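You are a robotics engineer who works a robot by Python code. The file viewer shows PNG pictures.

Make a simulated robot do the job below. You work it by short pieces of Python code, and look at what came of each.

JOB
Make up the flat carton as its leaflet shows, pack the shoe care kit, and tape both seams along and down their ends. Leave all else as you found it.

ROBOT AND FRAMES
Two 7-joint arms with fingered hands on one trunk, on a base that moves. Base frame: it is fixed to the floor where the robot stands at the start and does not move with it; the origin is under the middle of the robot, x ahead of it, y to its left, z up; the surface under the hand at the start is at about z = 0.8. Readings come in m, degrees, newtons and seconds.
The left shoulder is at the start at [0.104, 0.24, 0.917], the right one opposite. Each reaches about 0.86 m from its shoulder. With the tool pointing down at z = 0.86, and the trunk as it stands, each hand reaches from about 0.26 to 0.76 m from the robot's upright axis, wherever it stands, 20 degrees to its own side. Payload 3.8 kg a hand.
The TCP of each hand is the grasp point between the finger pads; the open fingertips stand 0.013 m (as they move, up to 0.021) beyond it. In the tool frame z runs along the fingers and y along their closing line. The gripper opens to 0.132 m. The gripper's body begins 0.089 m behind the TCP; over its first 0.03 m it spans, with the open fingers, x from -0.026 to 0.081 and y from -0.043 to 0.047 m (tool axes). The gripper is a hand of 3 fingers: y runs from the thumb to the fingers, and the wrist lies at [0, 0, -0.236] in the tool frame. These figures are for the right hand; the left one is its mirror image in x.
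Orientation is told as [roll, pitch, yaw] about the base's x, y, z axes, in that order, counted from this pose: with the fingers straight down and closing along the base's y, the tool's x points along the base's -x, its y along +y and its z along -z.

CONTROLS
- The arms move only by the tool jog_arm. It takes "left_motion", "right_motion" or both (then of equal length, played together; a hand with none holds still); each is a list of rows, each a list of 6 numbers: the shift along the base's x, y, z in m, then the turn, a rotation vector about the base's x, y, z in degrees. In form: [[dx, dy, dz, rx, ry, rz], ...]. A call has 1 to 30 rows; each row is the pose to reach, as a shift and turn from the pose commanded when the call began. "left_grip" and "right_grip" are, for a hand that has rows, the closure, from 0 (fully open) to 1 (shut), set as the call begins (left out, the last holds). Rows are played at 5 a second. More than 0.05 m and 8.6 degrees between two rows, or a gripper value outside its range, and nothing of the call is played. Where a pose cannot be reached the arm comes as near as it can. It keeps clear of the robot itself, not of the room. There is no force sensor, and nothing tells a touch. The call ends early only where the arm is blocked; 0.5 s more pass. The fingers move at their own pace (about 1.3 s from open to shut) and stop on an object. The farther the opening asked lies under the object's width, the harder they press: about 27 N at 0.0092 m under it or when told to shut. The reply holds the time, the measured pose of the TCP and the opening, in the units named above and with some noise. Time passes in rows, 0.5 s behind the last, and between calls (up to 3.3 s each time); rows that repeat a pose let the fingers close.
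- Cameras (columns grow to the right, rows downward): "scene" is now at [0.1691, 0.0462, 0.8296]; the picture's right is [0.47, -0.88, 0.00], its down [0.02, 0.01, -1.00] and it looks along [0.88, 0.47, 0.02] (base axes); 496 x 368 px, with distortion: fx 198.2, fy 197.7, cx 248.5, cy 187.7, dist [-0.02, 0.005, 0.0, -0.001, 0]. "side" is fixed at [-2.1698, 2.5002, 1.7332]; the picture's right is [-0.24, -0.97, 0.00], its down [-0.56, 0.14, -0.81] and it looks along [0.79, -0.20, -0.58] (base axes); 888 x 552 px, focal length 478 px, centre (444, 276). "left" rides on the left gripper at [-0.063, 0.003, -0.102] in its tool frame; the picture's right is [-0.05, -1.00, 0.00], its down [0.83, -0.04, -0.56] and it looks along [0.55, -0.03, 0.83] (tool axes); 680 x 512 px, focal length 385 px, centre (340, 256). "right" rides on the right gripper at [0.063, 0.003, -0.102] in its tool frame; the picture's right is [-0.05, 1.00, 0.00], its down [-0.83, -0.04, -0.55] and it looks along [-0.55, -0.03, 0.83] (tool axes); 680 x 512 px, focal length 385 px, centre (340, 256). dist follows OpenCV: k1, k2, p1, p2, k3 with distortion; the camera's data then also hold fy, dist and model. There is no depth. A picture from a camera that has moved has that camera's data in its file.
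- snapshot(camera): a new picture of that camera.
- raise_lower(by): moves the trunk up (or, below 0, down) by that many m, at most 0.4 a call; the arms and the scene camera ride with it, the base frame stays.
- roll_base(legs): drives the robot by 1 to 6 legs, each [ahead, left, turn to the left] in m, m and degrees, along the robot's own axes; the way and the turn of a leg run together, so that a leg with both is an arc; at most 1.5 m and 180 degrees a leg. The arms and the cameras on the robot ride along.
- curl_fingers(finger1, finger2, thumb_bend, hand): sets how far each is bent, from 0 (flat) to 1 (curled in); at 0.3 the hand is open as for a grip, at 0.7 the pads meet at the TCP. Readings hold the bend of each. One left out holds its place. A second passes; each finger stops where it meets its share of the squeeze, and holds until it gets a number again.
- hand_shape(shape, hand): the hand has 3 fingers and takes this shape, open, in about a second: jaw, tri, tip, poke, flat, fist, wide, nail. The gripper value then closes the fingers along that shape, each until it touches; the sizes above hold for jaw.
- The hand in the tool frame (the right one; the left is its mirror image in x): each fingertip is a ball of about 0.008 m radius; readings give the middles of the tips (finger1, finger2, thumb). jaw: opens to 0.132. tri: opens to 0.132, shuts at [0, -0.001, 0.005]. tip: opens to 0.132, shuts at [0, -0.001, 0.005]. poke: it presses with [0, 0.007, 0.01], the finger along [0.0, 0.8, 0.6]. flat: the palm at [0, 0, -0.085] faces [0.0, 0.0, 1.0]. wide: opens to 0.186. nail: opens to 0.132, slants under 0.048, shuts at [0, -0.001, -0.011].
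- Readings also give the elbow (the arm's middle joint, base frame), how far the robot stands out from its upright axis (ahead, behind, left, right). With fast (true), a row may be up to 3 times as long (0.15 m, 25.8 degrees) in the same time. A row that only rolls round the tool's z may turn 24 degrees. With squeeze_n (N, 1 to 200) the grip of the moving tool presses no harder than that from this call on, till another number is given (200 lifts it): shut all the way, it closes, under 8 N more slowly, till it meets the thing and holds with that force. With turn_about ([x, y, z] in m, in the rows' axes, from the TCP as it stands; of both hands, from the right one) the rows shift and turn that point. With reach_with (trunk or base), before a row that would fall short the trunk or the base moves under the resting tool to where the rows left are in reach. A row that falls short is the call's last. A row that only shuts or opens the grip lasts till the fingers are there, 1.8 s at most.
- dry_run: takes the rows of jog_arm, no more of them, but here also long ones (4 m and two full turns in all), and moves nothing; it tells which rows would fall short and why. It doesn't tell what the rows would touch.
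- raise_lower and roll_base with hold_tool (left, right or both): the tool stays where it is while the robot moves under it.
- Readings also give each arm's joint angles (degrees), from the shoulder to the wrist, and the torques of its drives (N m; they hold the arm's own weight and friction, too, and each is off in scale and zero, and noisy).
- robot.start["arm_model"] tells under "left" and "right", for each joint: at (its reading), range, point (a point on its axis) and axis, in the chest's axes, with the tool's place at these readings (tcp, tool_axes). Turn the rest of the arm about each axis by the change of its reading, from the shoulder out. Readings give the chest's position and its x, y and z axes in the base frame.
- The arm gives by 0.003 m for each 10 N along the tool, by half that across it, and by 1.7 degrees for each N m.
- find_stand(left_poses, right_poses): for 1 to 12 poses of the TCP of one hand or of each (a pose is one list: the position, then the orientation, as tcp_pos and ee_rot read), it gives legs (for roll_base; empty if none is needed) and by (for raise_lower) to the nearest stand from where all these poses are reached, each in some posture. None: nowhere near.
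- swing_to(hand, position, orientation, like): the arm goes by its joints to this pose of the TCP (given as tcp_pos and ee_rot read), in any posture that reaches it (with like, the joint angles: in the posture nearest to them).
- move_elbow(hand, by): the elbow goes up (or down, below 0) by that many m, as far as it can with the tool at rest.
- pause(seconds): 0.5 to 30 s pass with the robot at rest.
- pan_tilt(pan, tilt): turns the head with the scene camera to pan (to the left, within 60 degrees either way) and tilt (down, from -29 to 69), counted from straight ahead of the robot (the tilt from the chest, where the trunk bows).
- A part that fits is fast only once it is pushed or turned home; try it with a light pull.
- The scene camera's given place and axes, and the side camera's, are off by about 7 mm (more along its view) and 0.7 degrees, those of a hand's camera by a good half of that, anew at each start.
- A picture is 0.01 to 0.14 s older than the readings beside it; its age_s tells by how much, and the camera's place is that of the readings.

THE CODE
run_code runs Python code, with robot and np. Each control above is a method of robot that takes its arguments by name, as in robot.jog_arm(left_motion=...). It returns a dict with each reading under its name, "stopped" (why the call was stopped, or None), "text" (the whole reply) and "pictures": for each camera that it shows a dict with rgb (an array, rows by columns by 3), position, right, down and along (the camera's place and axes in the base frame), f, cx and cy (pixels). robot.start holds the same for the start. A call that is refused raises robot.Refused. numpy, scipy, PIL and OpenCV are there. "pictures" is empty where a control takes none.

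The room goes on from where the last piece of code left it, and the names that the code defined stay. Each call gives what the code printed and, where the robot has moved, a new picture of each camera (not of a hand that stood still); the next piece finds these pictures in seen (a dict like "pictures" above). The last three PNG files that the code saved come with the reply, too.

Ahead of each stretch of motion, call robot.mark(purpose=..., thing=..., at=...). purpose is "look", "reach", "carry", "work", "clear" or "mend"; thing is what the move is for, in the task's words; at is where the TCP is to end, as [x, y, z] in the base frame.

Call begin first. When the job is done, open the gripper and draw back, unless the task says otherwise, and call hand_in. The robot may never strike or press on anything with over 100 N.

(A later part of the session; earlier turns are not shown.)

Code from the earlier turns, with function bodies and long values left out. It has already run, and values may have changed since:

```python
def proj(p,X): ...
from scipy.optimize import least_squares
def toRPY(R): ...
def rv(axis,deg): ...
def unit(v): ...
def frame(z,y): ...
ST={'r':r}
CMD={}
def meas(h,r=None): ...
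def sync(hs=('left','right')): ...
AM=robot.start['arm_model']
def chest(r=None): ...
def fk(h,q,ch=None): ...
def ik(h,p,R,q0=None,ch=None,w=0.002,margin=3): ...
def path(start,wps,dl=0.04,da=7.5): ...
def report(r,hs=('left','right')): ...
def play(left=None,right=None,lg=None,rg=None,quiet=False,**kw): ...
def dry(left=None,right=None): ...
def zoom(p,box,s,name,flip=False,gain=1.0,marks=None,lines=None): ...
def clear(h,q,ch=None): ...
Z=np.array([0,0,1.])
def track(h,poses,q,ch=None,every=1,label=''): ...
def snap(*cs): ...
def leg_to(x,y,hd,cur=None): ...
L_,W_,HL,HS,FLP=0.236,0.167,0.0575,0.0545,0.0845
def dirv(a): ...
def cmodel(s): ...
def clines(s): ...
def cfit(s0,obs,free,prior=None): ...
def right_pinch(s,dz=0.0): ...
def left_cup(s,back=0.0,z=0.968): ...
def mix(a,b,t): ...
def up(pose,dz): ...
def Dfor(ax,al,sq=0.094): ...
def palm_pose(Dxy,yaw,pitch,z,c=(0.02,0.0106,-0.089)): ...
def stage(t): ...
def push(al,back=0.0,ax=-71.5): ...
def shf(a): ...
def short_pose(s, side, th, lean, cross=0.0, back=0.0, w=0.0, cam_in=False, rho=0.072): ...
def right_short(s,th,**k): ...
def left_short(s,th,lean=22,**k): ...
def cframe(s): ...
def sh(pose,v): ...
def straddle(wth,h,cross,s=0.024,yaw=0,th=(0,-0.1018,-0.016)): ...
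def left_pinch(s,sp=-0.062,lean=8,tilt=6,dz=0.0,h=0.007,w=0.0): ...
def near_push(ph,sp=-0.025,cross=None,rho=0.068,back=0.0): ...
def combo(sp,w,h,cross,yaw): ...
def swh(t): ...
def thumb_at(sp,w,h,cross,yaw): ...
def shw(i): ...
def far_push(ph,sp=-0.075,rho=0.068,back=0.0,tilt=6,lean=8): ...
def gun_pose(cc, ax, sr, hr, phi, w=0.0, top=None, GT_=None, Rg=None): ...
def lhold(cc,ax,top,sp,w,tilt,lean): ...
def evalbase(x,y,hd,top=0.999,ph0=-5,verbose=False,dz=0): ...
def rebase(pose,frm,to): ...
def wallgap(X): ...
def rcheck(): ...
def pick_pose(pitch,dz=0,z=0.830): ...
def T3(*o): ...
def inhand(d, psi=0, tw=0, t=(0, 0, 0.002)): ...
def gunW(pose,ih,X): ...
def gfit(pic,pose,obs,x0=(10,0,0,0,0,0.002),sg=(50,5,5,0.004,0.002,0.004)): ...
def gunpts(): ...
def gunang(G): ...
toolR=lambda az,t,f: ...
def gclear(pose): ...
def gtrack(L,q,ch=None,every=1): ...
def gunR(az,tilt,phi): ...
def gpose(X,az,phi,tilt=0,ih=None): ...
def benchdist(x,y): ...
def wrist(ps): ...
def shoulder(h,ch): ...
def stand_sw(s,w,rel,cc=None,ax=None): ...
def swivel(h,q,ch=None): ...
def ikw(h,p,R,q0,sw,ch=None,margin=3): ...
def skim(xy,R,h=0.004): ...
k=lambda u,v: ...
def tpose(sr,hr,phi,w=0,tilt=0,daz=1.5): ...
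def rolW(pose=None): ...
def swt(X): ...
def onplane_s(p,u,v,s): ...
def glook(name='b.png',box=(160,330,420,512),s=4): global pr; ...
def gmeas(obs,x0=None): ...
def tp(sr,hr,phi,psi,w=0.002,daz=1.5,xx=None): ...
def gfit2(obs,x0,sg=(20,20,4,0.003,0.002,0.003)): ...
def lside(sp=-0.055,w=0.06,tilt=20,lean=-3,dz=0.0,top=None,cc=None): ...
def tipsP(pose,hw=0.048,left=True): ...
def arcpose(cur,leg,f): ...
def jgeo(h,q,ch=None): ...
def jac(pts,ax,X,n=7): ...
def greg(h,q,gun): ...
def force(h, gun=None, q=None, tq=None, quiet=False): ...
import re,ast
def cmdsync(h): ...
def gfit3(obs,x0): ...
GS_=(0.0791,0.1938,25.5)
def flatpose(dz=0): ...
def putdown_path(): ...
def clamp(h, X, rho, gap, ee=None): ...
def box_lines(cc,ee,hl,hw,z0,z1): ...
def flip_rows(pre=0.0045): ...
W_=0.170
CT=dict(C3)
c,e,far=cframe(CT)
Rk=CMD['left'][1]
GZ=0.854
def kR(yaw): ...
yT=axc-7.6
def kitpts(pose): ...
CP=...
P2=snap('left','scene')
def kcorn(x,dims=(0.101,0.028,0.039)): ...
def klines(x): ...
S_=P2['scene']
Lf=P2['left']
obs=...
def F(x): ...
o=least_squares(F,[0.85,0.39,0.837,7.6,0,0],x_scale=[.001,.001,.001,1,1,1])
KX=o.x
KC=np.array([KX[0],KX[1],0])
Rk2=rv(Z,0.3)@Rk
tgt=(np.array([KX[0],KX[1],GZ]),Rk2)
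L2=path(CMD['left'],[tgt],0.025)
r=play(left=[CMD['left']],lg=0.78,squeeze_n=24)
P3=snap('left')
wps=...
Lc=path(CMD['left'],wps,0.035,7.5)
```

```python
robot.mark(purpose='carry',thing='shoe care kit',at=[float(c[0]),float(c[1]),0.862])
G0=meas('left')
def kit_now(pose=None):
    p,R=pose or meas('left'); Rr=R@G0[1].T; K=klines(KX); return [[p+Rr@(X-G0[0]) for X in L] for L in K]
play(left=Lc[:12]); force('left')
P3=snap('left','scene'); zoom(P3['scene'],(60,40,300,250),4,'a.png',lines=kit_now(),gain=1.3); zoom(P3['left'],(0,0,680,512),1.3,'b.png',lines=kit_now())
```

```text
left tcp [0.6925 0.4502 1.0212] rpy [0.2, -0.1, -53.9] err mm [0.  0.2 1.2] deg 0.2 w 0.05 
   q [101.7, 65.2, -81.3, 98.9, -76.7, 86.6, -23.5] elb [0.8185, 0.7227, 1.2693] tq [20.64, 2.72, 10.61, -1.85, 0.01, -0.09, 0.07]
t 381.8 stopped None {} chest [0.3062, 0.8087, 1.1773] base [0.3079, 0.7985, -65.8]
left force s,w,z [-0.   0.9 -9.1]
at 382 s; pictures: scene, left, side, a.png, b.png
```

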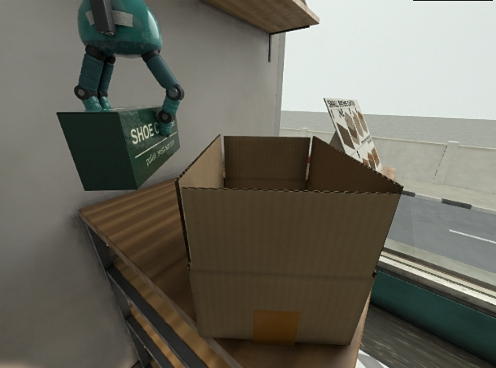

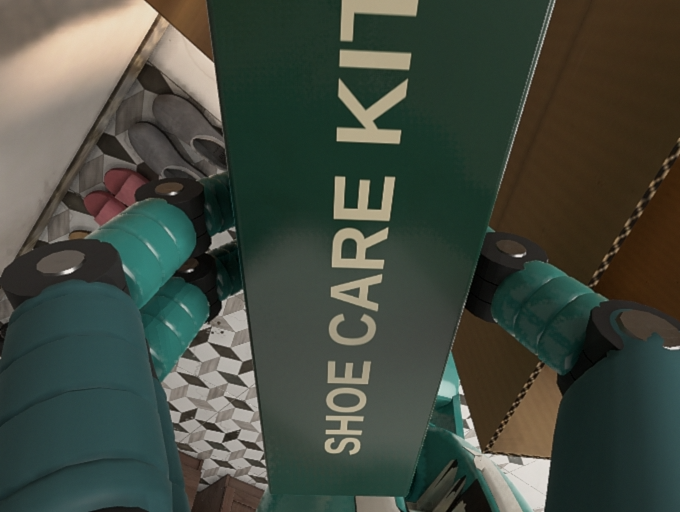

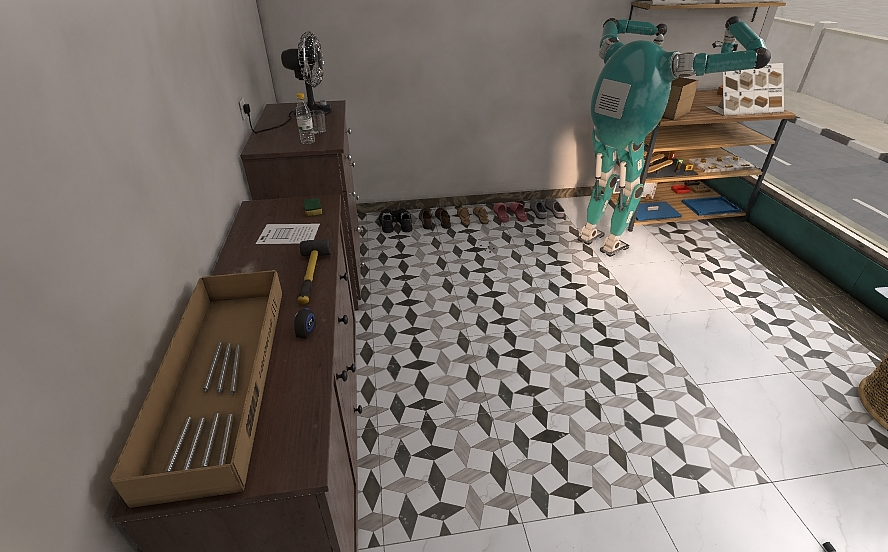

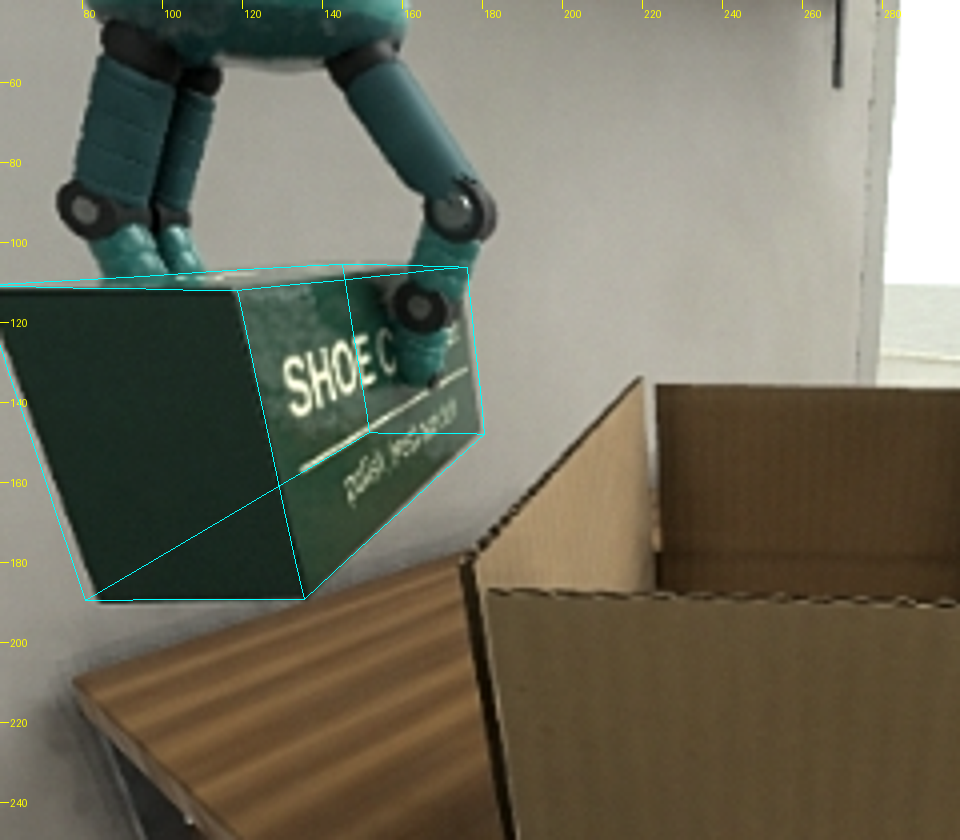

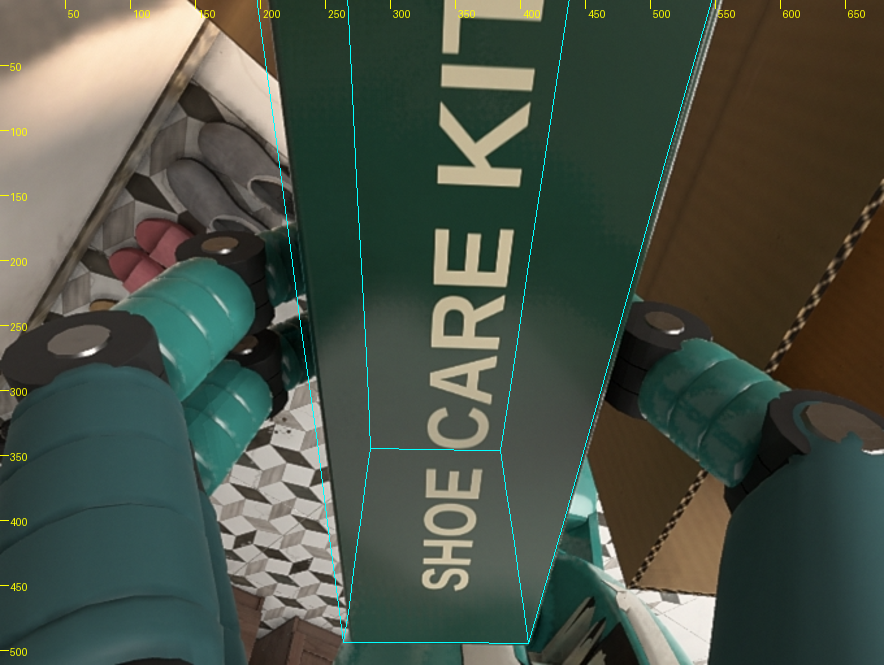

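```python
Lx=Lc[12:]+[(np.array([c[0],c[1],1.055]),kR(yT))]
play(left=Lx); force('left')
P3=snap('left','scene'); zoom(P3['scene'],(140,0,440,260),3.4,'a.png',lines=kit_now()+clines(CT),gain=1.3); zoom(P3['left'],(0,0,680,512),1.3,'b.png',lines=kit_now()+clines(CT))
```

```text
left tcp [0.5145 0.3792 1.0556] rpy [0.2, -0.1, -58.7] err mm [ 0.2 -1.4  0.6] deg 0.2 w 0.05 
   q [111.9, 38.2, -80.4, 85.4, -73.2, 89.0, -12.6] elb [0.707, 0.608, 1.286] tq [22.65, 3.75, 10.44, -1.63, -0.06, -0.18, 0.03]
t 384.1 stopped None {} chest [0.3059, 0.8088, 1.1773] base [0.3079, 0.7986, -65.8]
left force s,w,z [ 0.3  1.2 -9.1]
at 384 s; pictures: scene, left, side, a.png, b.png
```

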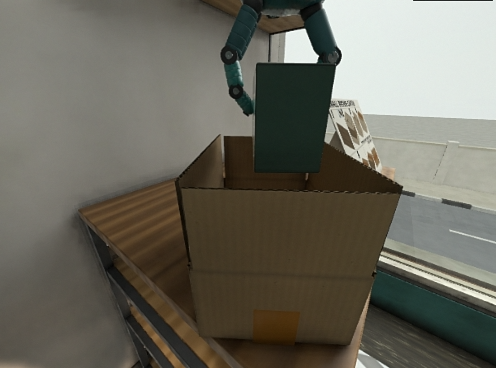

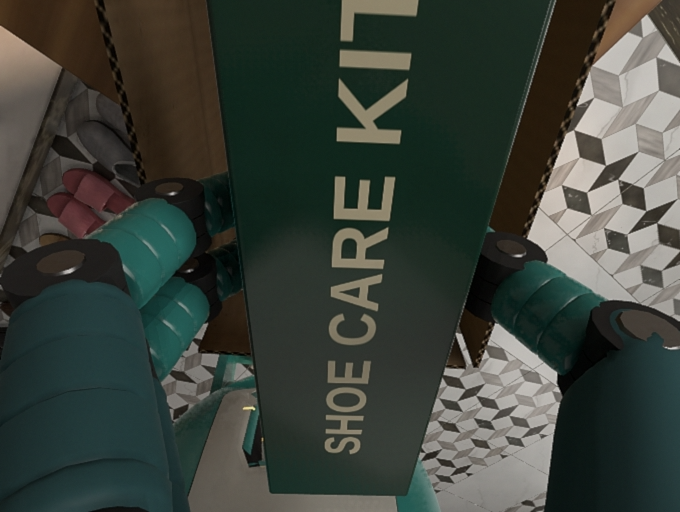

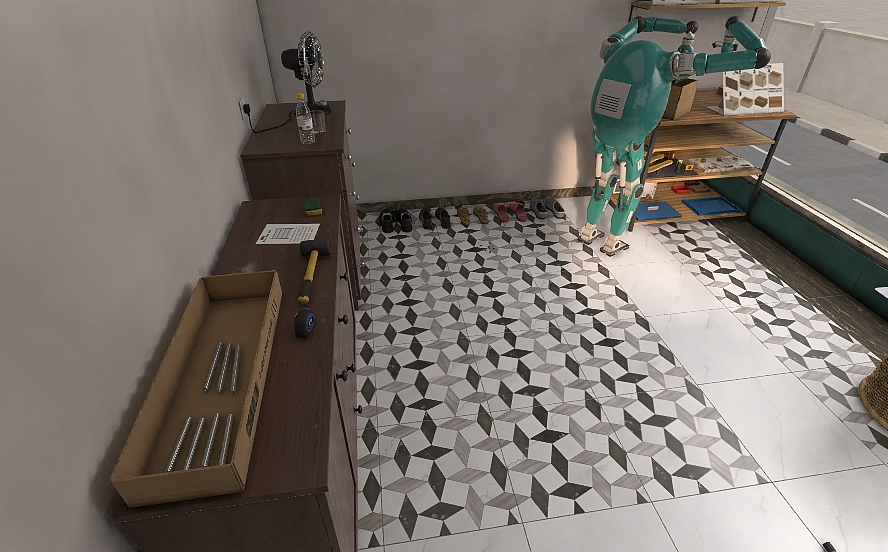

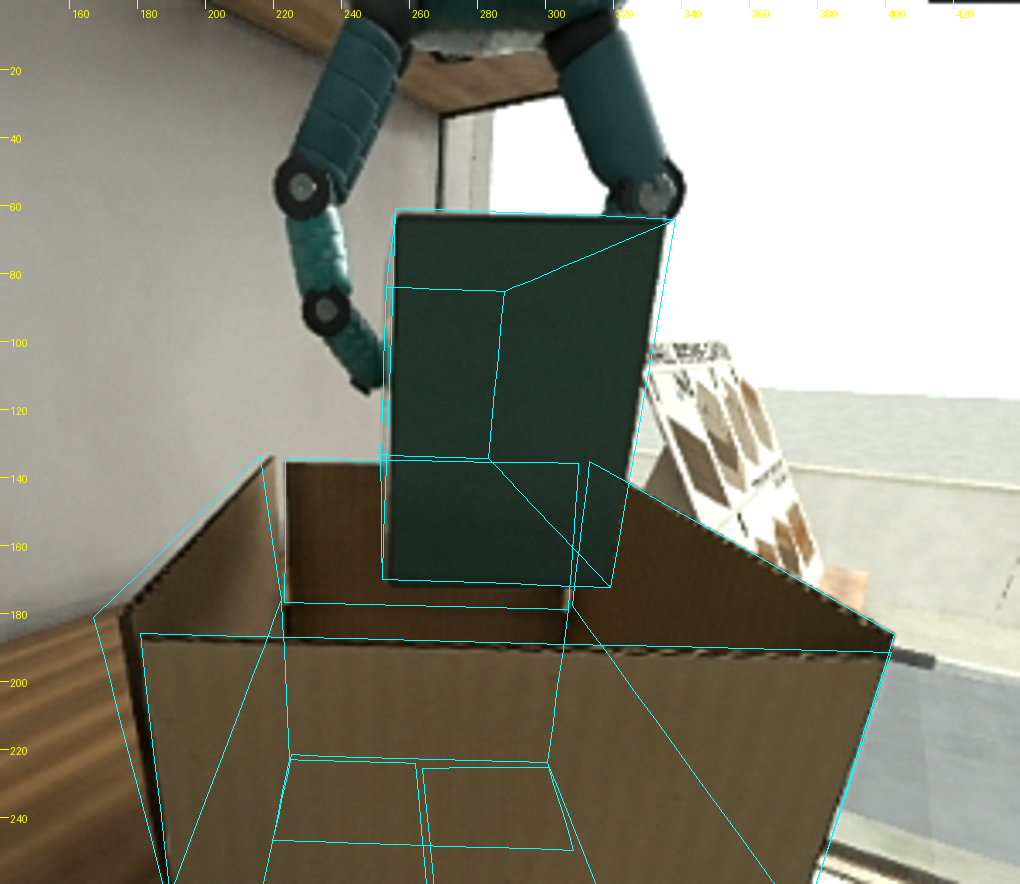

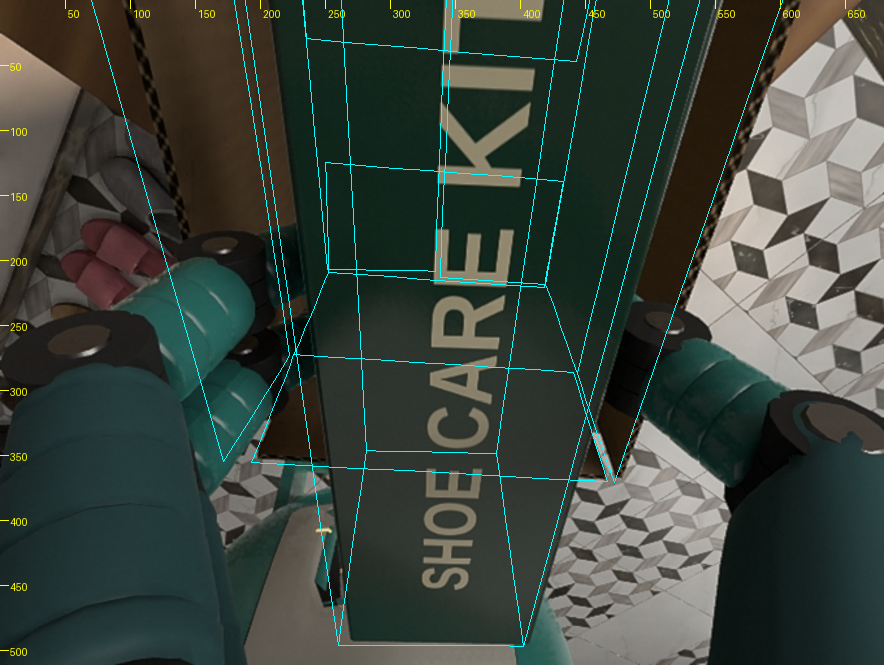

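```python
Rin=kR(yT); pc=np.array([c[0],c[1]+0.001,0])
Ld=[(pc+Z*z,Rin) for z in (1.03,1.0,0.97,0.94,0.91,0.888,0.874,0.866,0.862)]
play(left=Ld); f=force('left')
P3=snap('left'); zoom(P3['left'],(0,0,680,512),1.3,'b.png',lines=kit_now()+clines(CT),gain=1.8)
```

```text
left tcp [0.5143 0.3805 0.8617] rpy [0.1, -0.1, -58.7] err mm [-0.  -1.1 -0.3] deg 0.1 w 0.05 
   q [96.2, 31.8, -90.4, 85.6, -87.8, 72.5, -10.0] elb [0.7076, 0.5902, 1.1858] tq [23.85, 3.32, 10.12, -0.04, -0.07, -0.15, 0.05]
t 386.3 stopped None {} chest [0.3057, 0.8091, 1.1777] base [0.3078, 0.7985, -65.8]
left force s,w,z [  0.    0.9 -10.6]
at 386 s; pictures: scene, left, side, b.png
```

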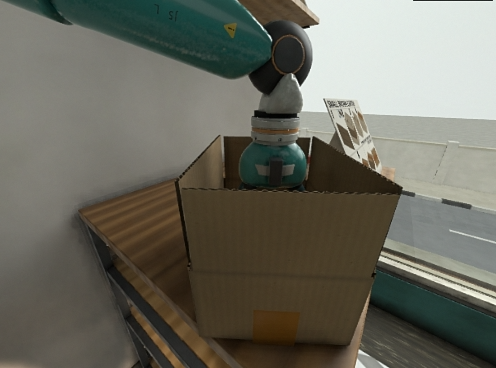

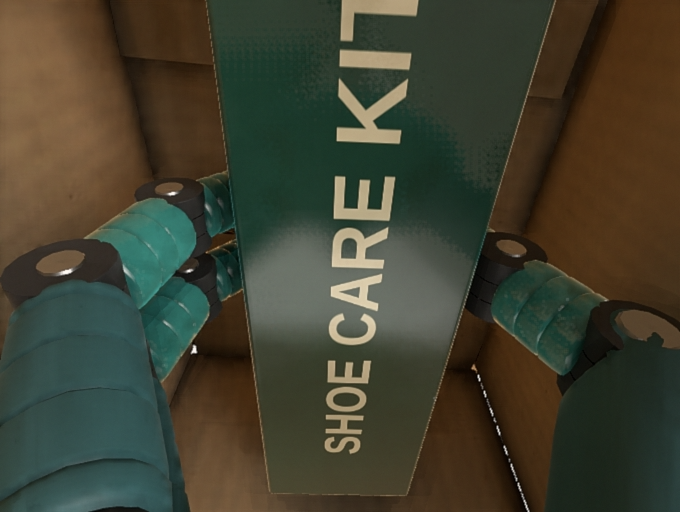

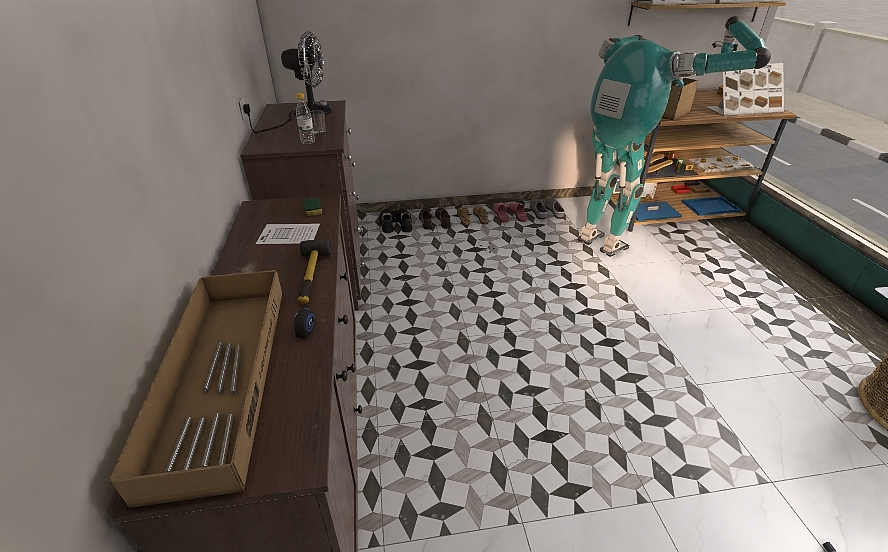

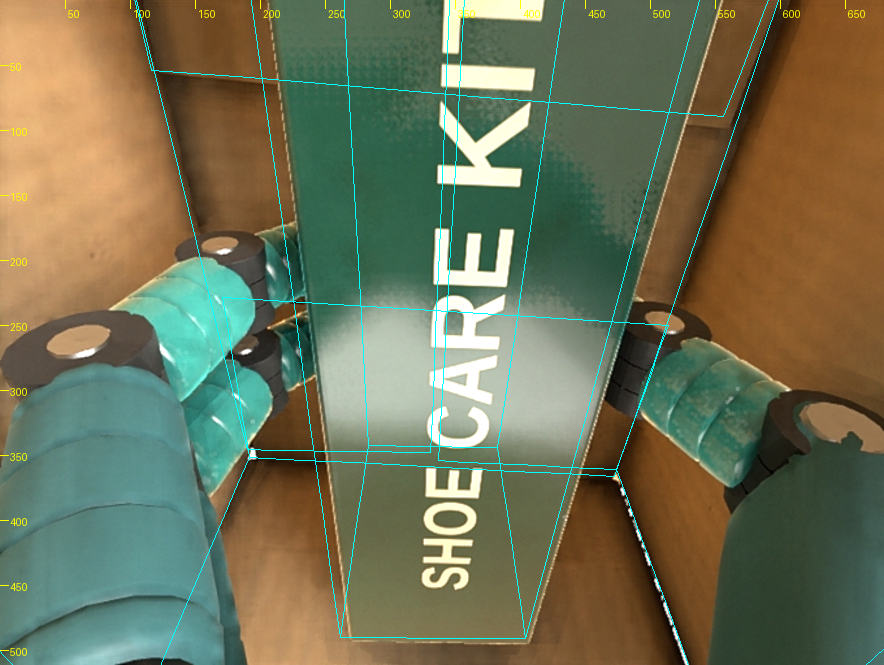

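```python
play(left=[(pc+Z*0.859,Rin),(pc+Z*0.8565,Rin)]); f=force('left')
```

```text
left tcp [0.5138 0.3802 0.8589] rpy [0.1, -0.1, -58.7] err mm [-0.5 -1.4  2.4] deg 0.1 w 0.05 
   q [95.9, 31.6, -90.5, 85.3, -88.1, 72.3, -10.1] elb [0.7065, 0.5904, 1.1845] tq [21.34, 2.45, 8.93, -0.46, -0.2, -0.33, 0.02]
t 386.8 stopped None {} chest [0.3055, 0.8082, 1.1764] base [0.3078, 0.7985, -65.8]
left force s,w,z [-0.7  1.6 -5.1]
at 387 s; pictures: scene, left, side
```

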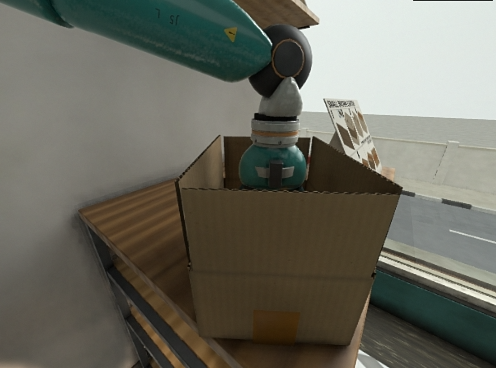

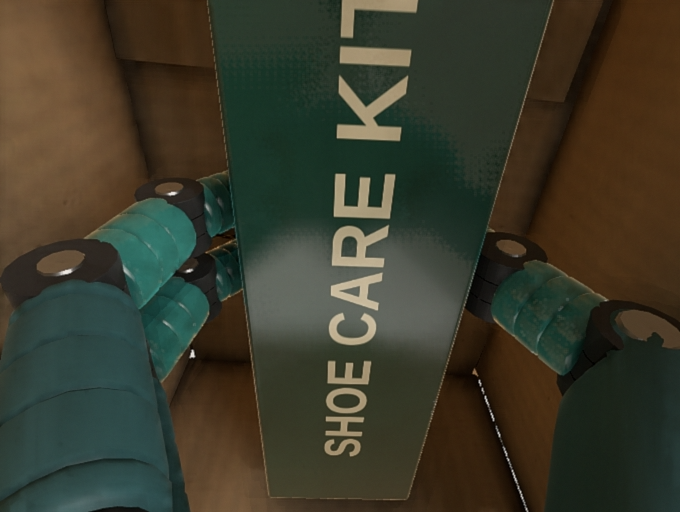

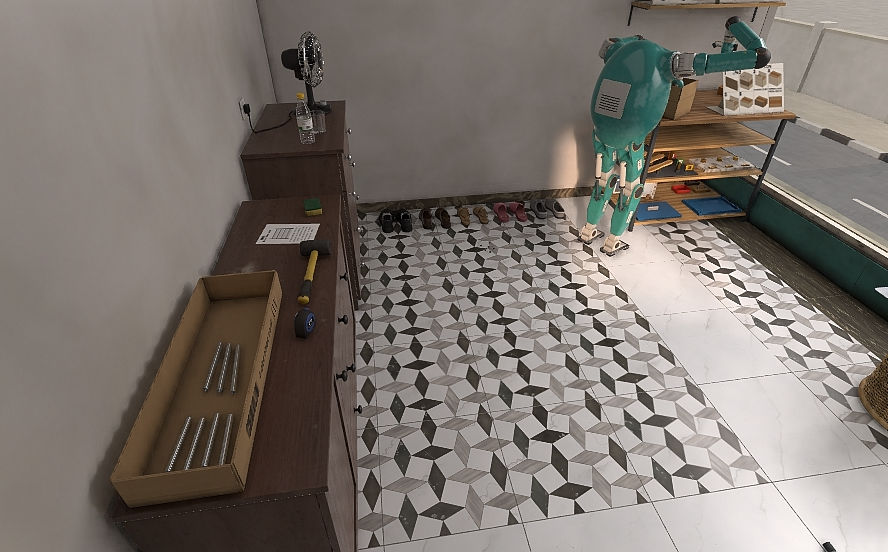

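```python
robot.mark(purpose='clear',thing='shoe care kit',at=[float(c[0]),float(c[1]),1.06])
play(left=[CMD['left']],lg=0.60,quiet=True)
play(left=[(pc+Z*z,Rin) for z in (0.875,0.905,0.945,0.985,1.025,1.06)])
P3=snap('left'); zoom(P3['left'],(0,0,680,512),1.3,'b.png',lines=clines(CT),gain=1.6)
import linecache
ks=[k for k in linecache.cache if k.startswith('code')]; print(len(ks))
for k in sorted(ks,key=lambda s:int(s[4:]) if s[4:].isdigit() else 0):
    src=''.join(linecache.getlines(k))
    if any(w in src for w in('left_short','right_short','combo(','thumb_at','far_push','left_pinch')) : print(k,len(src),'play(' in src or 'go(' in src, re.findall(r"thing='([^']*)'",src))
```

```text
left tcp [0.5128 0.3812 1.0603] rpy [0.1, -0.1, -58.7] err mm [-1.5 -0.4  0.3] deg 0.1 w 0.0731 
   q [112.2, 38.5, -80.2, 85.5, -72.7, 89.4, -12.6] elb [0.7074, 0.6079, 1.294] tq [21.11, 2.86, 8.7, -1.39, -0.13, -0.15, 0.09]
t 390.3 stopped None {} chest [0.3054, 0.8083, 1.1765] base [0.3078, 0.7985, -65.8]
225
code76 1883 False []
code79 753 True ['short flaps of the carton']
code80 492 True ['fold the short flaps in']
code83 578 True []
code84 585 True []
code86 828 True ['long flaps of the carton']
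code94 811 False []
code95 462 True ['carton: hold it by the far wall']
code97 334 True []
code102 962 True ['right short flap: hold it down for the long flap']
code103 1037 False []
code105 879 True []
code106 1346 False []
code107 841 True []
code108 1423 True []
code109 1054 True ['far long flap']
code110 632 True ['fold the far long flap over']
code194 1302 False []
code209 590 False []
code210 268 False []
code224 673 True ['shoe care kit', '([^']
at 390 s; pictures: scene, left, side, b.png
```

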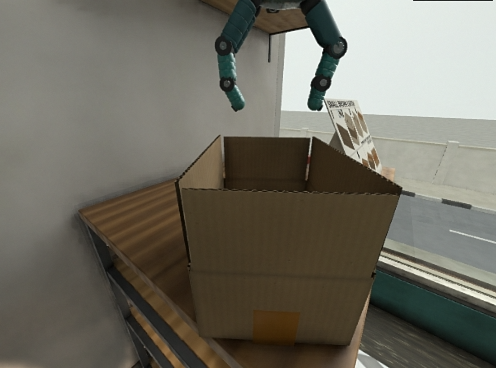

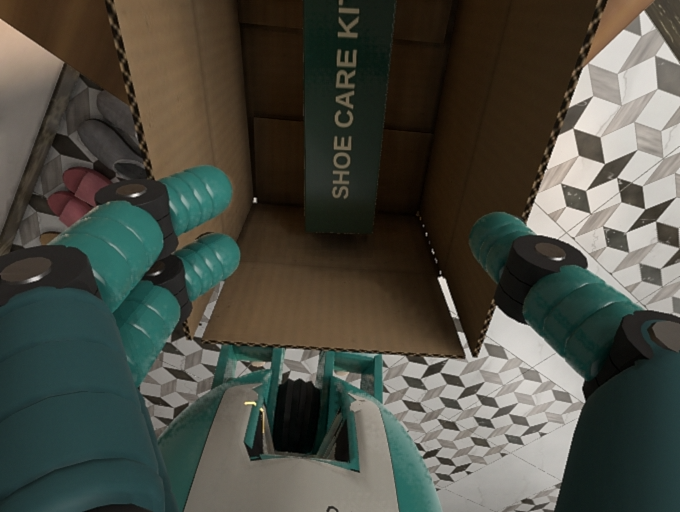

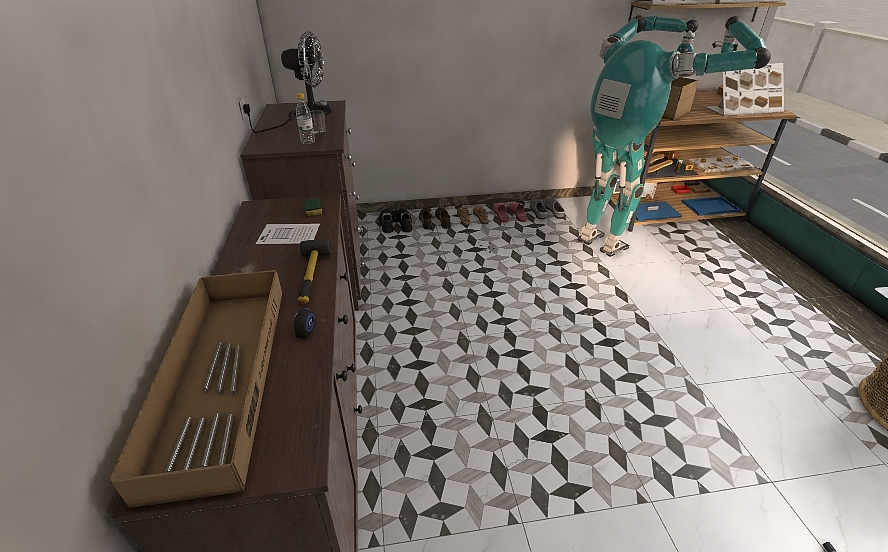

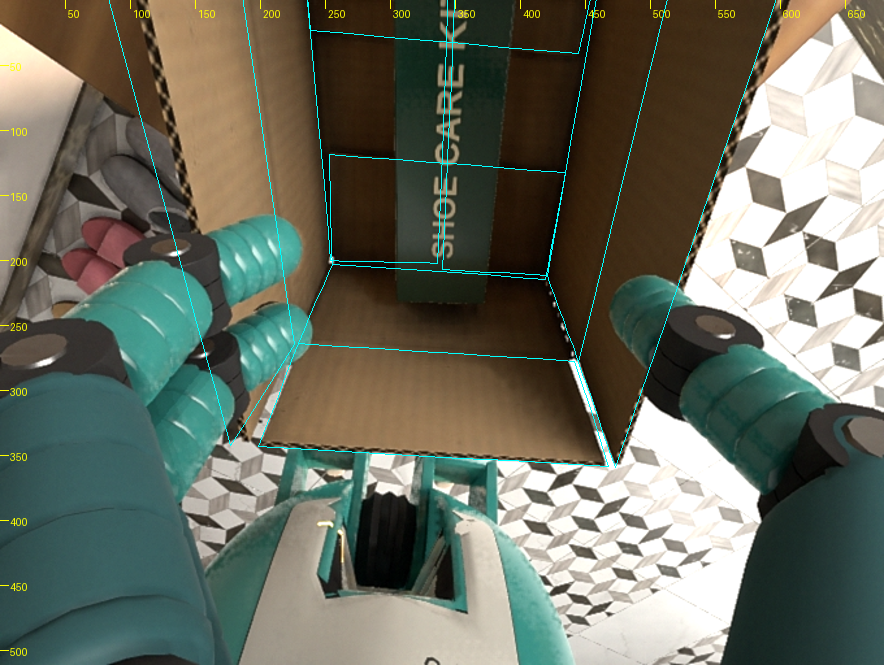

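```python
cur=ST['r']['robot x, y, heading']; leg=leg_to(*GS_); print(leg,[round(benchdist(*arcpose(cur,leg,f)[:2]),3) for f in np.linspace(0,1,9)])
cch,Rch=chest(); Rz=rv(Z,GS_[2]-cur[2]); chG=(Rz@(cch-np.array([cur[0],cur[1],0]))+np.array([GS_[0],GS_[1],0]),Rz@Rch)
CT['ft']=-3
def lsh(th,lean=None,cross=8,w=-0.008,back=0.0,rho=0.072):
    lean=np.interp(th,[0,100],[30,16]) if lean is None else lean
    p,zt,xin=short_pose(CT,'l',th,lean,cross=cross,w=w,back=back,rho=rho); return p,frame(zt,-xin)
def lspan(s,w,h,cross=3,lean=0):
    zt=unit(-Z+far*np.tan(np.radians(cross))+e*np.tan(np.radians(lean))); return c+e*s+far*w+Z*(HS+h),frame(zt,-e)
def near_push(ph,sp=0.025,cross=None,rho=0.066,back=0.0):
    cr=np.radians(np.interp(ph,[20,85],[40,30]) if cross is None else cross); t=np.radians(ph)
    H=c+e*sp-far*W_/2+Z*HL; fd=far*np.sin(t)+Z*np.cos(t); n=-far*np.cos(t)+Z*np.sin(t)
    zt=-Z*np.cos(cr)+far*np.sin(cr); return H+fd*rho+n*(0.0105+back)-zt*0.004,frame(zt,np.cross(zt,-e))
L0=rebase(CMD['left'],cur,GS_); R0_=rebase(CMD['right'],cur,GS_); print(L0[0],toRPY(L0[1]),R0_[0],toRPY(R0_[1]))
l0=lsh(-2,back=0.012); r0=right_short(CT,-8,back=0.012)
LL=path(L0,[sh(l0,Z*0.05),l0])+[lsh(t) for t in (0,30,60,100)]+[lspan(0,0.045,0.09),lspan(0,0.045,0.012)]
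track('left',LL,ST['r']['left_joint angles'],chG,every=2,label='L')
RR_=path(R0_,[sh(r0,Z*0.05),r0])+[right_short(CT,t) for t in (0,30,60,100)]+[right_short(CT,60),sh(right_short(CT,60),Z*0.07),near_push(-3,back=0.012),near_push(30),near_push(60),near_push(90)]
_=track('right',RR_,ST['r']['right_joint angles'],chG,every=1,label='R')
print(AM['right']['range'],AM['left']['range'])
```

```text
[-0.007126052065009404, -0.720295695566635, 91.3] [np.float64(0.279), np.float64(0.269), np.float64(0.272), np.float64(0.286), np.float64(0.309), np.float64(0.325), np.float64(0.323), np.float64(0.304), np.float64(0.267)]
[0.4913 0.4097 1.06  ] [ 0.      0.     32.6143] [0.56 0.14 1.12] [ 14.3239  -0.     -57.3   ]
L 0 [109.  47. -78.  95. -74.  83. -12.] 0.0 0.0 {'leaf': 0.34, 'shelf': 0.257, 'table': 0.305} elb [0.23 0.64 1.28]
L 2 [100.  63. -75. 109. -77.  70. -15.] 0.0 0.0 {'leaf': 0.397, 'shelf': 0.324, 'table': 0.287} elb [0.16 0.7  1.26]
L 4 [ 89.  77. -72. 117. -76.  56. -24.] 0.0 0.0 {'leaf': 0.453, 'shelf': 0.382, 'table': 0.264} elb [0.07 0.74 1.24]
L 6 [ 85.  75. -75. 118. -82.  51. -24.] 0.0 0.0 {'leaf': 0.445, 'shelf': 0.41, 'table': 0.214} elb [0.08 0.74 1.22]
L 8 [ 90.  66. -77. 115. -88.  56. -13.] 0.0 0.0 {'leaf': 0.393, 'shelf': 0.375, 'table': 0.219} elb [0.14 0.72 1.22]
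L 10 [ 93.  50. -83. 108. -96.  62.  -4.] 0.0 0.0 {'leaf': 0.33, 'shelf': 0.351, 'table': 0.169} elb [0.21 0.67 1.21]
L 12 [100.  26. -84.  72. -87.  80. -18.] 0.0 0.0 {'leaf': 0.288, 'shelf': 0.234, 'table': 0.177} elb [0.3  0.56 1.2 ]
R 0 [  80.   74.  -40.  118.   93. -102.   56.] 0.0 0.0 {'leaf': 0.098, 'shelf': 0.165, 'table': 0.339} elb [ 0.5  -0.14  1.22]
R 1 [  80.   69.  -43.  116.   88. -100.   57.] 0.0 0.0 {'leaf': 0.083, 'shelf': 0.16, 'table': 0.321} elb [ 0.51 -0.12  1.2 ]
R 2 [ 80.  64. -47. 112.  83. -99.  57.] 0.0 0.0 {'leaf': 0.068, 'shelf': 0.158, 'table': 0.296} elb [ 0.52 -0.1   1.19]
R 3 [ 80.  59. -50. 107.  79. -97.  57.] 0.0 0.0 {'leaf': 0.055, 'shelf': 0.16, 'table': 0.272} elb [ 0.53 -0.07  1.18]
R 4 [ 77.  59. -51. 108.  77. -95.  57.] 0.0 0.0 {'leaf': 0.043, 'shelf': 0.172, 'table': 0.247} elb [ 0.53 -0.07  1.16]
R 5 [ 75.  58. -52. 108.  74. -93.  57.] 0.0 0.0 {'leaf': 0.03, 'shelf': 0.187, 'table': 0.222} elb [ 0.52 -0.08  1.15]
R 6 [ 76.  55. -53. 108.  74. -94.  60.] 0.0 0.0 {'leaf': 0.031, 'shelf': 0.193, 'table': 0.227} elb [ 0.53 -0.06  1.15]
R 7 [ 79.  51. -54. 107.  73. -96.  63.] 0.0 0.0 {'leaf': 0.03, 'shelf': 0.209, 'table': 0.229} elb [ 0.53 -0.03  1.15]
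R 8 [ 79.  46. -57. 106.  70. -95.  67.] 0.0 0.0 {'leaf': 0.018, 'shelf': 0.228, 'table': 0.21} elb [ 0.53 -0.    1.14]
R 9 [ 76.  42. -60. 104.  66. -92.  68.] 0.0 0.0 {'leaf': -0.005, 'shelf': 0.249, 'table': 0.168} elb [0.53 0.01 1.12]
R 10 [ 79.  46. -57. 106.  70. -95.  67.] 0.0 0.0 {'leaf': 0.018, 'shelf': 0.228, 'table': 0.21} elb [ 0.53 -0.    1.14]
R 11 [  86.   47.  -52.  105.   77. -101.   66.] 0.0 0.0 {'leaf': 0.055, 'shelf': 0.199, 'table': 0.28} elb [0.53 0.   1.18]
R 12 [  82.   38.  -67.  141.   48. -112.  104.] 8.3 3.1 {'leaf': 0.01, 'shelf': 0.239, 'table': 0.214} elb [0.53 0.04 1.13]
R 13 [  81.   43.  -66.  136.   45. -103.   96.] 0.0 0.0 {'leaf': 0.015, 'shelf': 0.231, 'table': 0.212} elb [0.53 0.01 1.14]
R 14 [ 80.  43. -66. 127.  48. -97.  90.] 0.0 0.0 {'leaf': 0.01, 'shelf': 0.235, 'table': 0.196} elb [0.53 0.01 1.13]
R 15 [ 78.  42. -67. 121.  49. -92.  86.] 0.0 0.0 {'leaf': -0.003, 'shelf': 0.247, 'table': 0.169} elb [0.53 0.01 1.12]
[[-66.0, 170.0], [-23.0, 147.0], [-147.0, 147.0], [2.0, 144.0], [-164.0, 164.0], [-115.0, 115.0], [-172.0, 172.0]] [[-66.0, 170.0], [-23.0, 147.0], [-147.0, 147.0], [2.0, 144.0], [-164.0, 164.0], [-115.0, 115.0], [-172.0, 172.0]]
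at 390 s; pictures: none, as the robot has not moved
```

```python
print(swivel('right',ST['r']['right_joint angles']),swivel('left',ST['r']['left_joint angles']))
def chB(B,dz=0):
    cur=ST['r']['robot x, y, heading']; cch,Rch=chest(); Rz=rv(Z,B[2]-cur[2]); return (Rz@(cch-np.array([cur[0],cur[1],0]))+np.array([B[0],B[1],dz]),Rz@Rch)
def trk(h,poses,q,ch):
    q=np.array(q,float); rg=np.array(AM[h]['range']); m=dict(err=0,leaf=9,shelf=9,jm=999)
    for p,R in poses:
        q,e1,e2=ik(h,np.array(p,float),R,q,ch); cl=clear(h,q,ch)
        m['err']=max(m['err'],round(e1+e2,1)); m['leaf']=min(m['leaf'],cl['leaf']); m['shelf']=min(m['shelf'],cl['shelf']); m['jm']=min(m['jm'],round(float(np.minimum(q-rg[:,0],rg[:,1]-q).min())))
    return m,q
def nearR(ph,yaw=0,**k):
    p,R=near_push(ph,**k); return p,rv(Z,yaw)@R
for B in [GS_,(0.04,0.19,22),(0.03,0.25,12),(0.0,0.22,15),(0.04,0.3,5),(0.05,0.25,20),(0.02,0.16,25),(0.0,0.28,8)]:
    ch=chB(B); R0_=rebase(CMD['right'],cur,B); L0=rebase(CMD['left'],cur,B)
    RR_=path(R0_,[sh(r0,Z*0.05),r0],0.08,15)+[right_short(CT,t) for t in (50,100)]+[sh(right_short(CT,60),Z*0.07),near_push(-3,back=0.012,cross=32),near_push(45,cross=32),near_push(90)]
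    LL=path(L0,[sh(l0,Z*0.05),l0],0.08,15)+[lsh(t) for t in (50,100)]+[lspan(0,0.045,0.09),lspan(0,0.045,0.012),lspan(-0.05,0.11,0.11),lspan(-0.05,0.11,0.07)]
    q0=np.array(ST['r']['right_joint angles']); out=[]
    for dsw in (0,-15,15):
        qq=ikw('right',*CMD['right'],q0,swivel('right',q0)+dsw)[0]; out.append((dsw,round(fk('right',qq)[2][3][2],2),trk('right',RR_,qq,ch)[0]))
    print(B,round(benchdist(*B[:2]),3),'L',trk('left',LL,ST['r']['left_joint angles'],ch)[0]); [print('    ',o) for o in out]
```

```text
-78.65400201390071 -103.0434394237789
(0.0791, 0.1938, 25.5) 0.267 L {'err': 0, 'leaf': 0.288, 'shelf': 0.161, 'jm': 26}
     (0, np.float64(1.23), {'err': 0, 'leaf': -0.019, 'shelf': 0.16, 'jm': 4})
     (-15, np.float64(1.3), {'err': 0, 'leaf': 0.057, 'shelf': 0.16, 'jm': 3})
     (15, np.float64(1.19), {'err': 0, 'leaf': -0.036, 'shelf': 0.16, 'jm': 3})
(0.04, 0.19, 22) 0.306 L {'err': 0, 'leaf': 0.288, 'shelf': 0.161, 'jm': 25}
     (0, np.float64(1.23), {'err': 0, 'leaf': 0.009, 'shelf': 0.16, 'jm': 10})
     (-15, np.float64(1.3), {'err': 0, 'leaf': 0.059, 'shelf': 0.16, 'jm': 10})
     (15, np.float64(1.19), {'err': 0, 'leaf': 0.003, 'shelf': 0.16, 'jm': 5})
(0.03, 0.25, 12) 0.321 L {'err': 0, 'leaf': 0.288, 'shelf': 0.161, 'jm': 19}
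     (0, np.float64(1.23), {'err': 0, 'leaf': 0.049, 'shelf': 0.16, 'jm': 10})
     (-15, np.float64(1.3), {'err': 0, 'leaf': 0.078, 'shelf': 0.16, 'jm': 10})
     (15, np.float64(1.19), {'err': 0, 'leaf': 0.043, 'shelf': 0.16, 'jm': 6})
(0.0, 0.22, 15) 0.348 L {'err': 0, 'leaf': 0.288, 'shelf': 0.161, 'jm': 25}
     (0, np.float64(1.23), {'err': 0, 'leaf': 0.065, 'shelf': 0.16, 'jm': 14})
     (-15, np.float64(1.3), {'err': 0, 'leaf': 0.091, 'shelf': 0.16, 'jm': 17})
     (15, np.float64(1.19), {'err': 0, 'leaf': 0.059, 'shelf': 0.16, 'jm': 6})
(0.04, 0.3, 5) 0.315 L {'err': 0, 'leaf': 0.288, 'shelf': 0.161, 'jm': 9}
     (0, np.float64(1.23), {'err': 0, 'leaf': 0.07, 'shelf': 0.16, 'jm': 8})
     (-15, np.float64(1.3), {'err': 0, 'leaf': 0.093, 'shelf': 0.16, 'jm': 7})
     (15, np.float64(1.19), {'err': 0, 'leaf': 0.064, 'shelf': 0.16, 'jm': 6})
(0.05, 0.25, 20) 0.301 L {'err': 0, 'leaf': 0.288, 'shelf': 0.161, 'jm': 22}
     (0, np.float64(1.23), {'err': np.float64(3.9), 'leaf': 0.0, 'shelf': 0.16, 'jm': 3})
     (-15, np.float64(1.3), {'err': np.float64(3.9), 'leaf': 0.0, 'shelf': 0.16, 'jm': 3})
     (15, np.float64(1.19), {'err': np.float64(3.9), 'leaf': 0.0, 'shelf': 0.16, 'jm': 3})
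(0.02, 0.16, 25) 0.323 L {'err': np.float64(4.3), 'leaf': 0.288, 'shelf': 0.169, 'jm': 9}
     (0, np.float64(1.23), {'err': 0, 'leaf': 0.019, 'shelf': 0.16, 'jm': 12})
     (-15, np.float64(1.3), {'err': 0, 'leaf': 0.065, 'shelf': 0.16, 'jm': 16})
     (15, np.float64(1.19), {'err': 0, 'leaf': 0.013, 'shelf': 0.16, 'jm': 5})
(0.0, 0.28, 8) 0.353 L {'err': 0, 'leaf': 0.288, 'shelf': 0.161, 'jm': 20}
     (0, np.float64(1.23), {'err': 0, 'leaf': 0.083, 'shelf': 0.16, 'jm': 13})
     (-15, np.float64(1.3), {'err': 0, 'leaf': 0.093, 'shelf': 0.16, 'jm': 14})
     (15, np.float64(1.19), {'err': 0, 'leaf': 0.074, 'shelf': 0.16, 'jm': 5})
at 390 s; pictures: none, as the robot has not moved
```

```python
FB=(0.0,0.22,15.0); cur=ST['r']['robot x, y, heading']; leg=leg_to(*FB); print(leg)
ok=True
for f in np.linspace(0,1,9):
    B=arcpose(cur,leg,f); ch=chB(B); a=clear('right',ST['r']['right_joint angles'],ch); b=clear('left',ST['r']['left_joint angles'],ch)
    pr_=rebase(CMD['right'],cur,B)[0]; print(np.round(B,2),round(benchdist(*B[:2]),3),a,b,np.round(pr_,2)); ok&=min(a['leaf'],a['shelf'],b['shelf'])>0.04
if ok:
    Ln=rebase(CMD['left'],cur,FB); robot.mark(purpose='reach',thing='short flaps of the carton',at=[float(x) for x in Ln[0]])
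    r=robot.roll_base(legs=[leg]); ST['r']=r; new=r['robot x, y, heading']
    for h in ('left','right'): CMD[h]=rebase(CMD[h],cur,new)
    report(r)
```

```text
[-0.032537587768903205, -0.7121691534787786, 80.8]
[  0.31   0.8  -65.8 ] 0.279 {'leaf': 0.385, 'shelf': 0.458, 'table': 1.0} {'leaf': 0.256, 'shelf': 0.088, 'table': 0.314} [0.24 0.32 1.12]
[  0.23   0.76 -55.7 ] 0.273 {'leaf': 0.355, 'shelf': 0.46, 'table': 1.0} {'leaf': 0.264, 'shelf': 0.134, 'table': 0.314} [0.25 0.28 1.12]
[  0.16   0.71 -45.6 ] 0.281 {'leaf': 0.324, 'shelf': 0.455, 'table': 1.0} {'leaf': 0.273, 'shelf': 0.177, 'table': 0.314} [0.26 0.23 1.12]
[  0.1    0.64 -35.5 ] 0.301 {'leaf': 0.291, 'shelf': 0.443, 'table': 1.0} {'leaf': 0.28, 'shelf': 0.214, 'table': 0.314} [0.28 0.19 1.12]
[  0.05   0.57 -25.4 ] 0.33 {'leaf': 0.257, 'shelf': 0.42, 'table': 0.4} {'leaf': 0.288, 'shelf': 0.235, 'table': 0.314} [0.31 0.16 1.12]
[  0.01   0.48 -15.3 ] 0.357 {'leaf': 0.222, 'shelf': 0.387, 'table': 0.37} {'leaf': 0.286, 'shelf': 0.244, 'table': 0.314} [0.34 0.13 1.12]
[-0.01  0.4  -5.2 ] 0.37 {'leaf': 0.187, 'shelf': 0.349, 'table': 0.37} {'leaf': 0.282, 'shelf': 0.251, 'table': 0.314} [0.38 0.11 1.12]
[-0.01  0.31  4.9 ] 0.367 {'leaf': 0.155, 'shelf': 0.307, 'table': 0.37} {'leaf': 0.277, 'shelf': 0.257, 'table': 0.314} [0.42 0.09 1.12]
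[ 0.    0.22 15.  ] 0.348 {'leaf': 0.128, 'shelf': 0.262, 'table': 0.366} {'leaf': 0.271, 'shelf': 0.262, 'table': 0.314} [0.46 0.08 1.12]
left tcp [0.4475 0.3518 1.0601] rpy [0.0, -0.1, 22.5] err mm [-2.7 -6.4  0.1] deg 0.3 w 0.0731 
   q [112.2, 38.5, -80.3, 85.6, -72.7, 89.3, -12.6] elb [0.253, 0.5796, 1.2922] tq [21.46, 2.98, 8.86, -1.7, -0.06, -0.04, 0.07]
right tcp [0.4694 0.0762 1.1225] rpy [14.2, -0.1, -67.5] err mm [-2.6 -4.5  2.5] deg 0.4 w 0.006 
   q [80.2, 78.5, -36.6, 119.8, 98.0, -103.2, 54.2] elb [0.3434, -0.2122, 1.2319] tq [9.82, 5.92, 5.89, -1.74, -0.17, 0.23, -0.01]
t 396.9 stopped None {'cut short': 'leg 1'} chest [-0.0063, 0.2118, 1.1774] base [0.0073, 0.2156, 15.7]
at 397 s; pictures: scene, right, left, side
```

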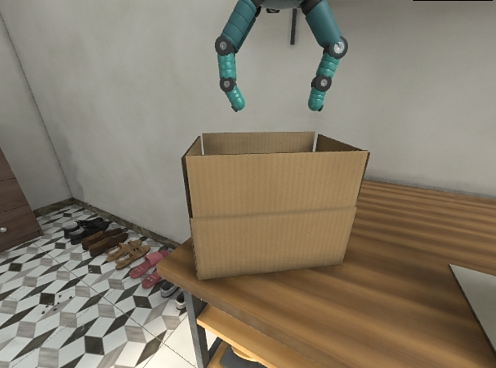

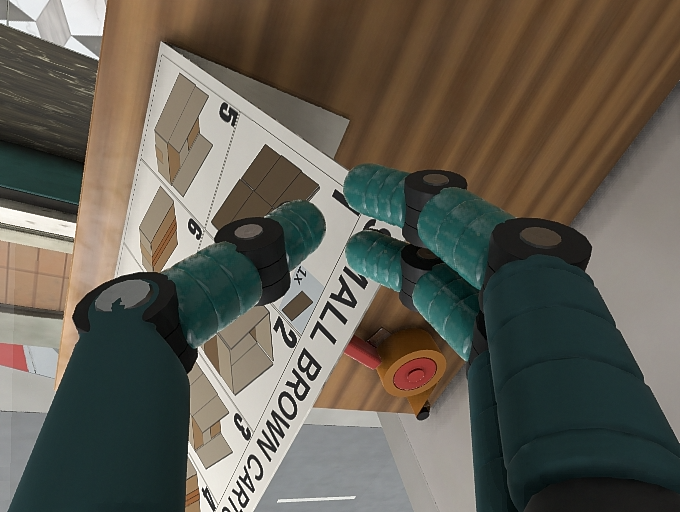

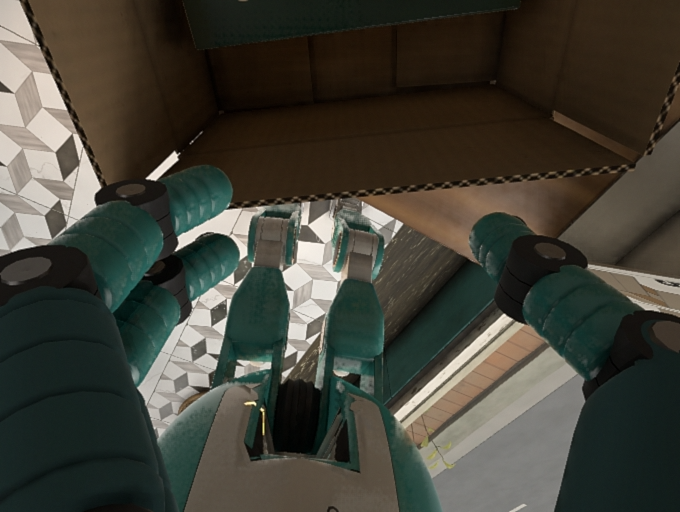

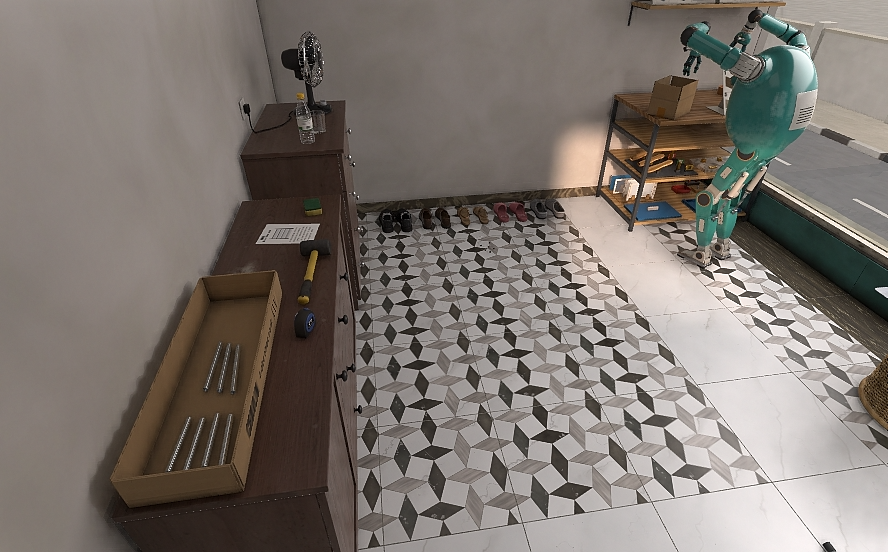

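```python
sync()
P=snap('scene','left','right')
zoom(P['scene'],(160,110,390,300),4.4,'a.png',gain=1.2)
zoom(P['scene'],(160,110,390,300),4.4,'b.png',lines=clines(CT),gain=1.2)
zoom(P['left'],(0,0,680,300),1.5,'c.png',lines=clines(CT),gain=1.8)
```

```text
at 397 s; pictures: a.png, b.png, c.png
```

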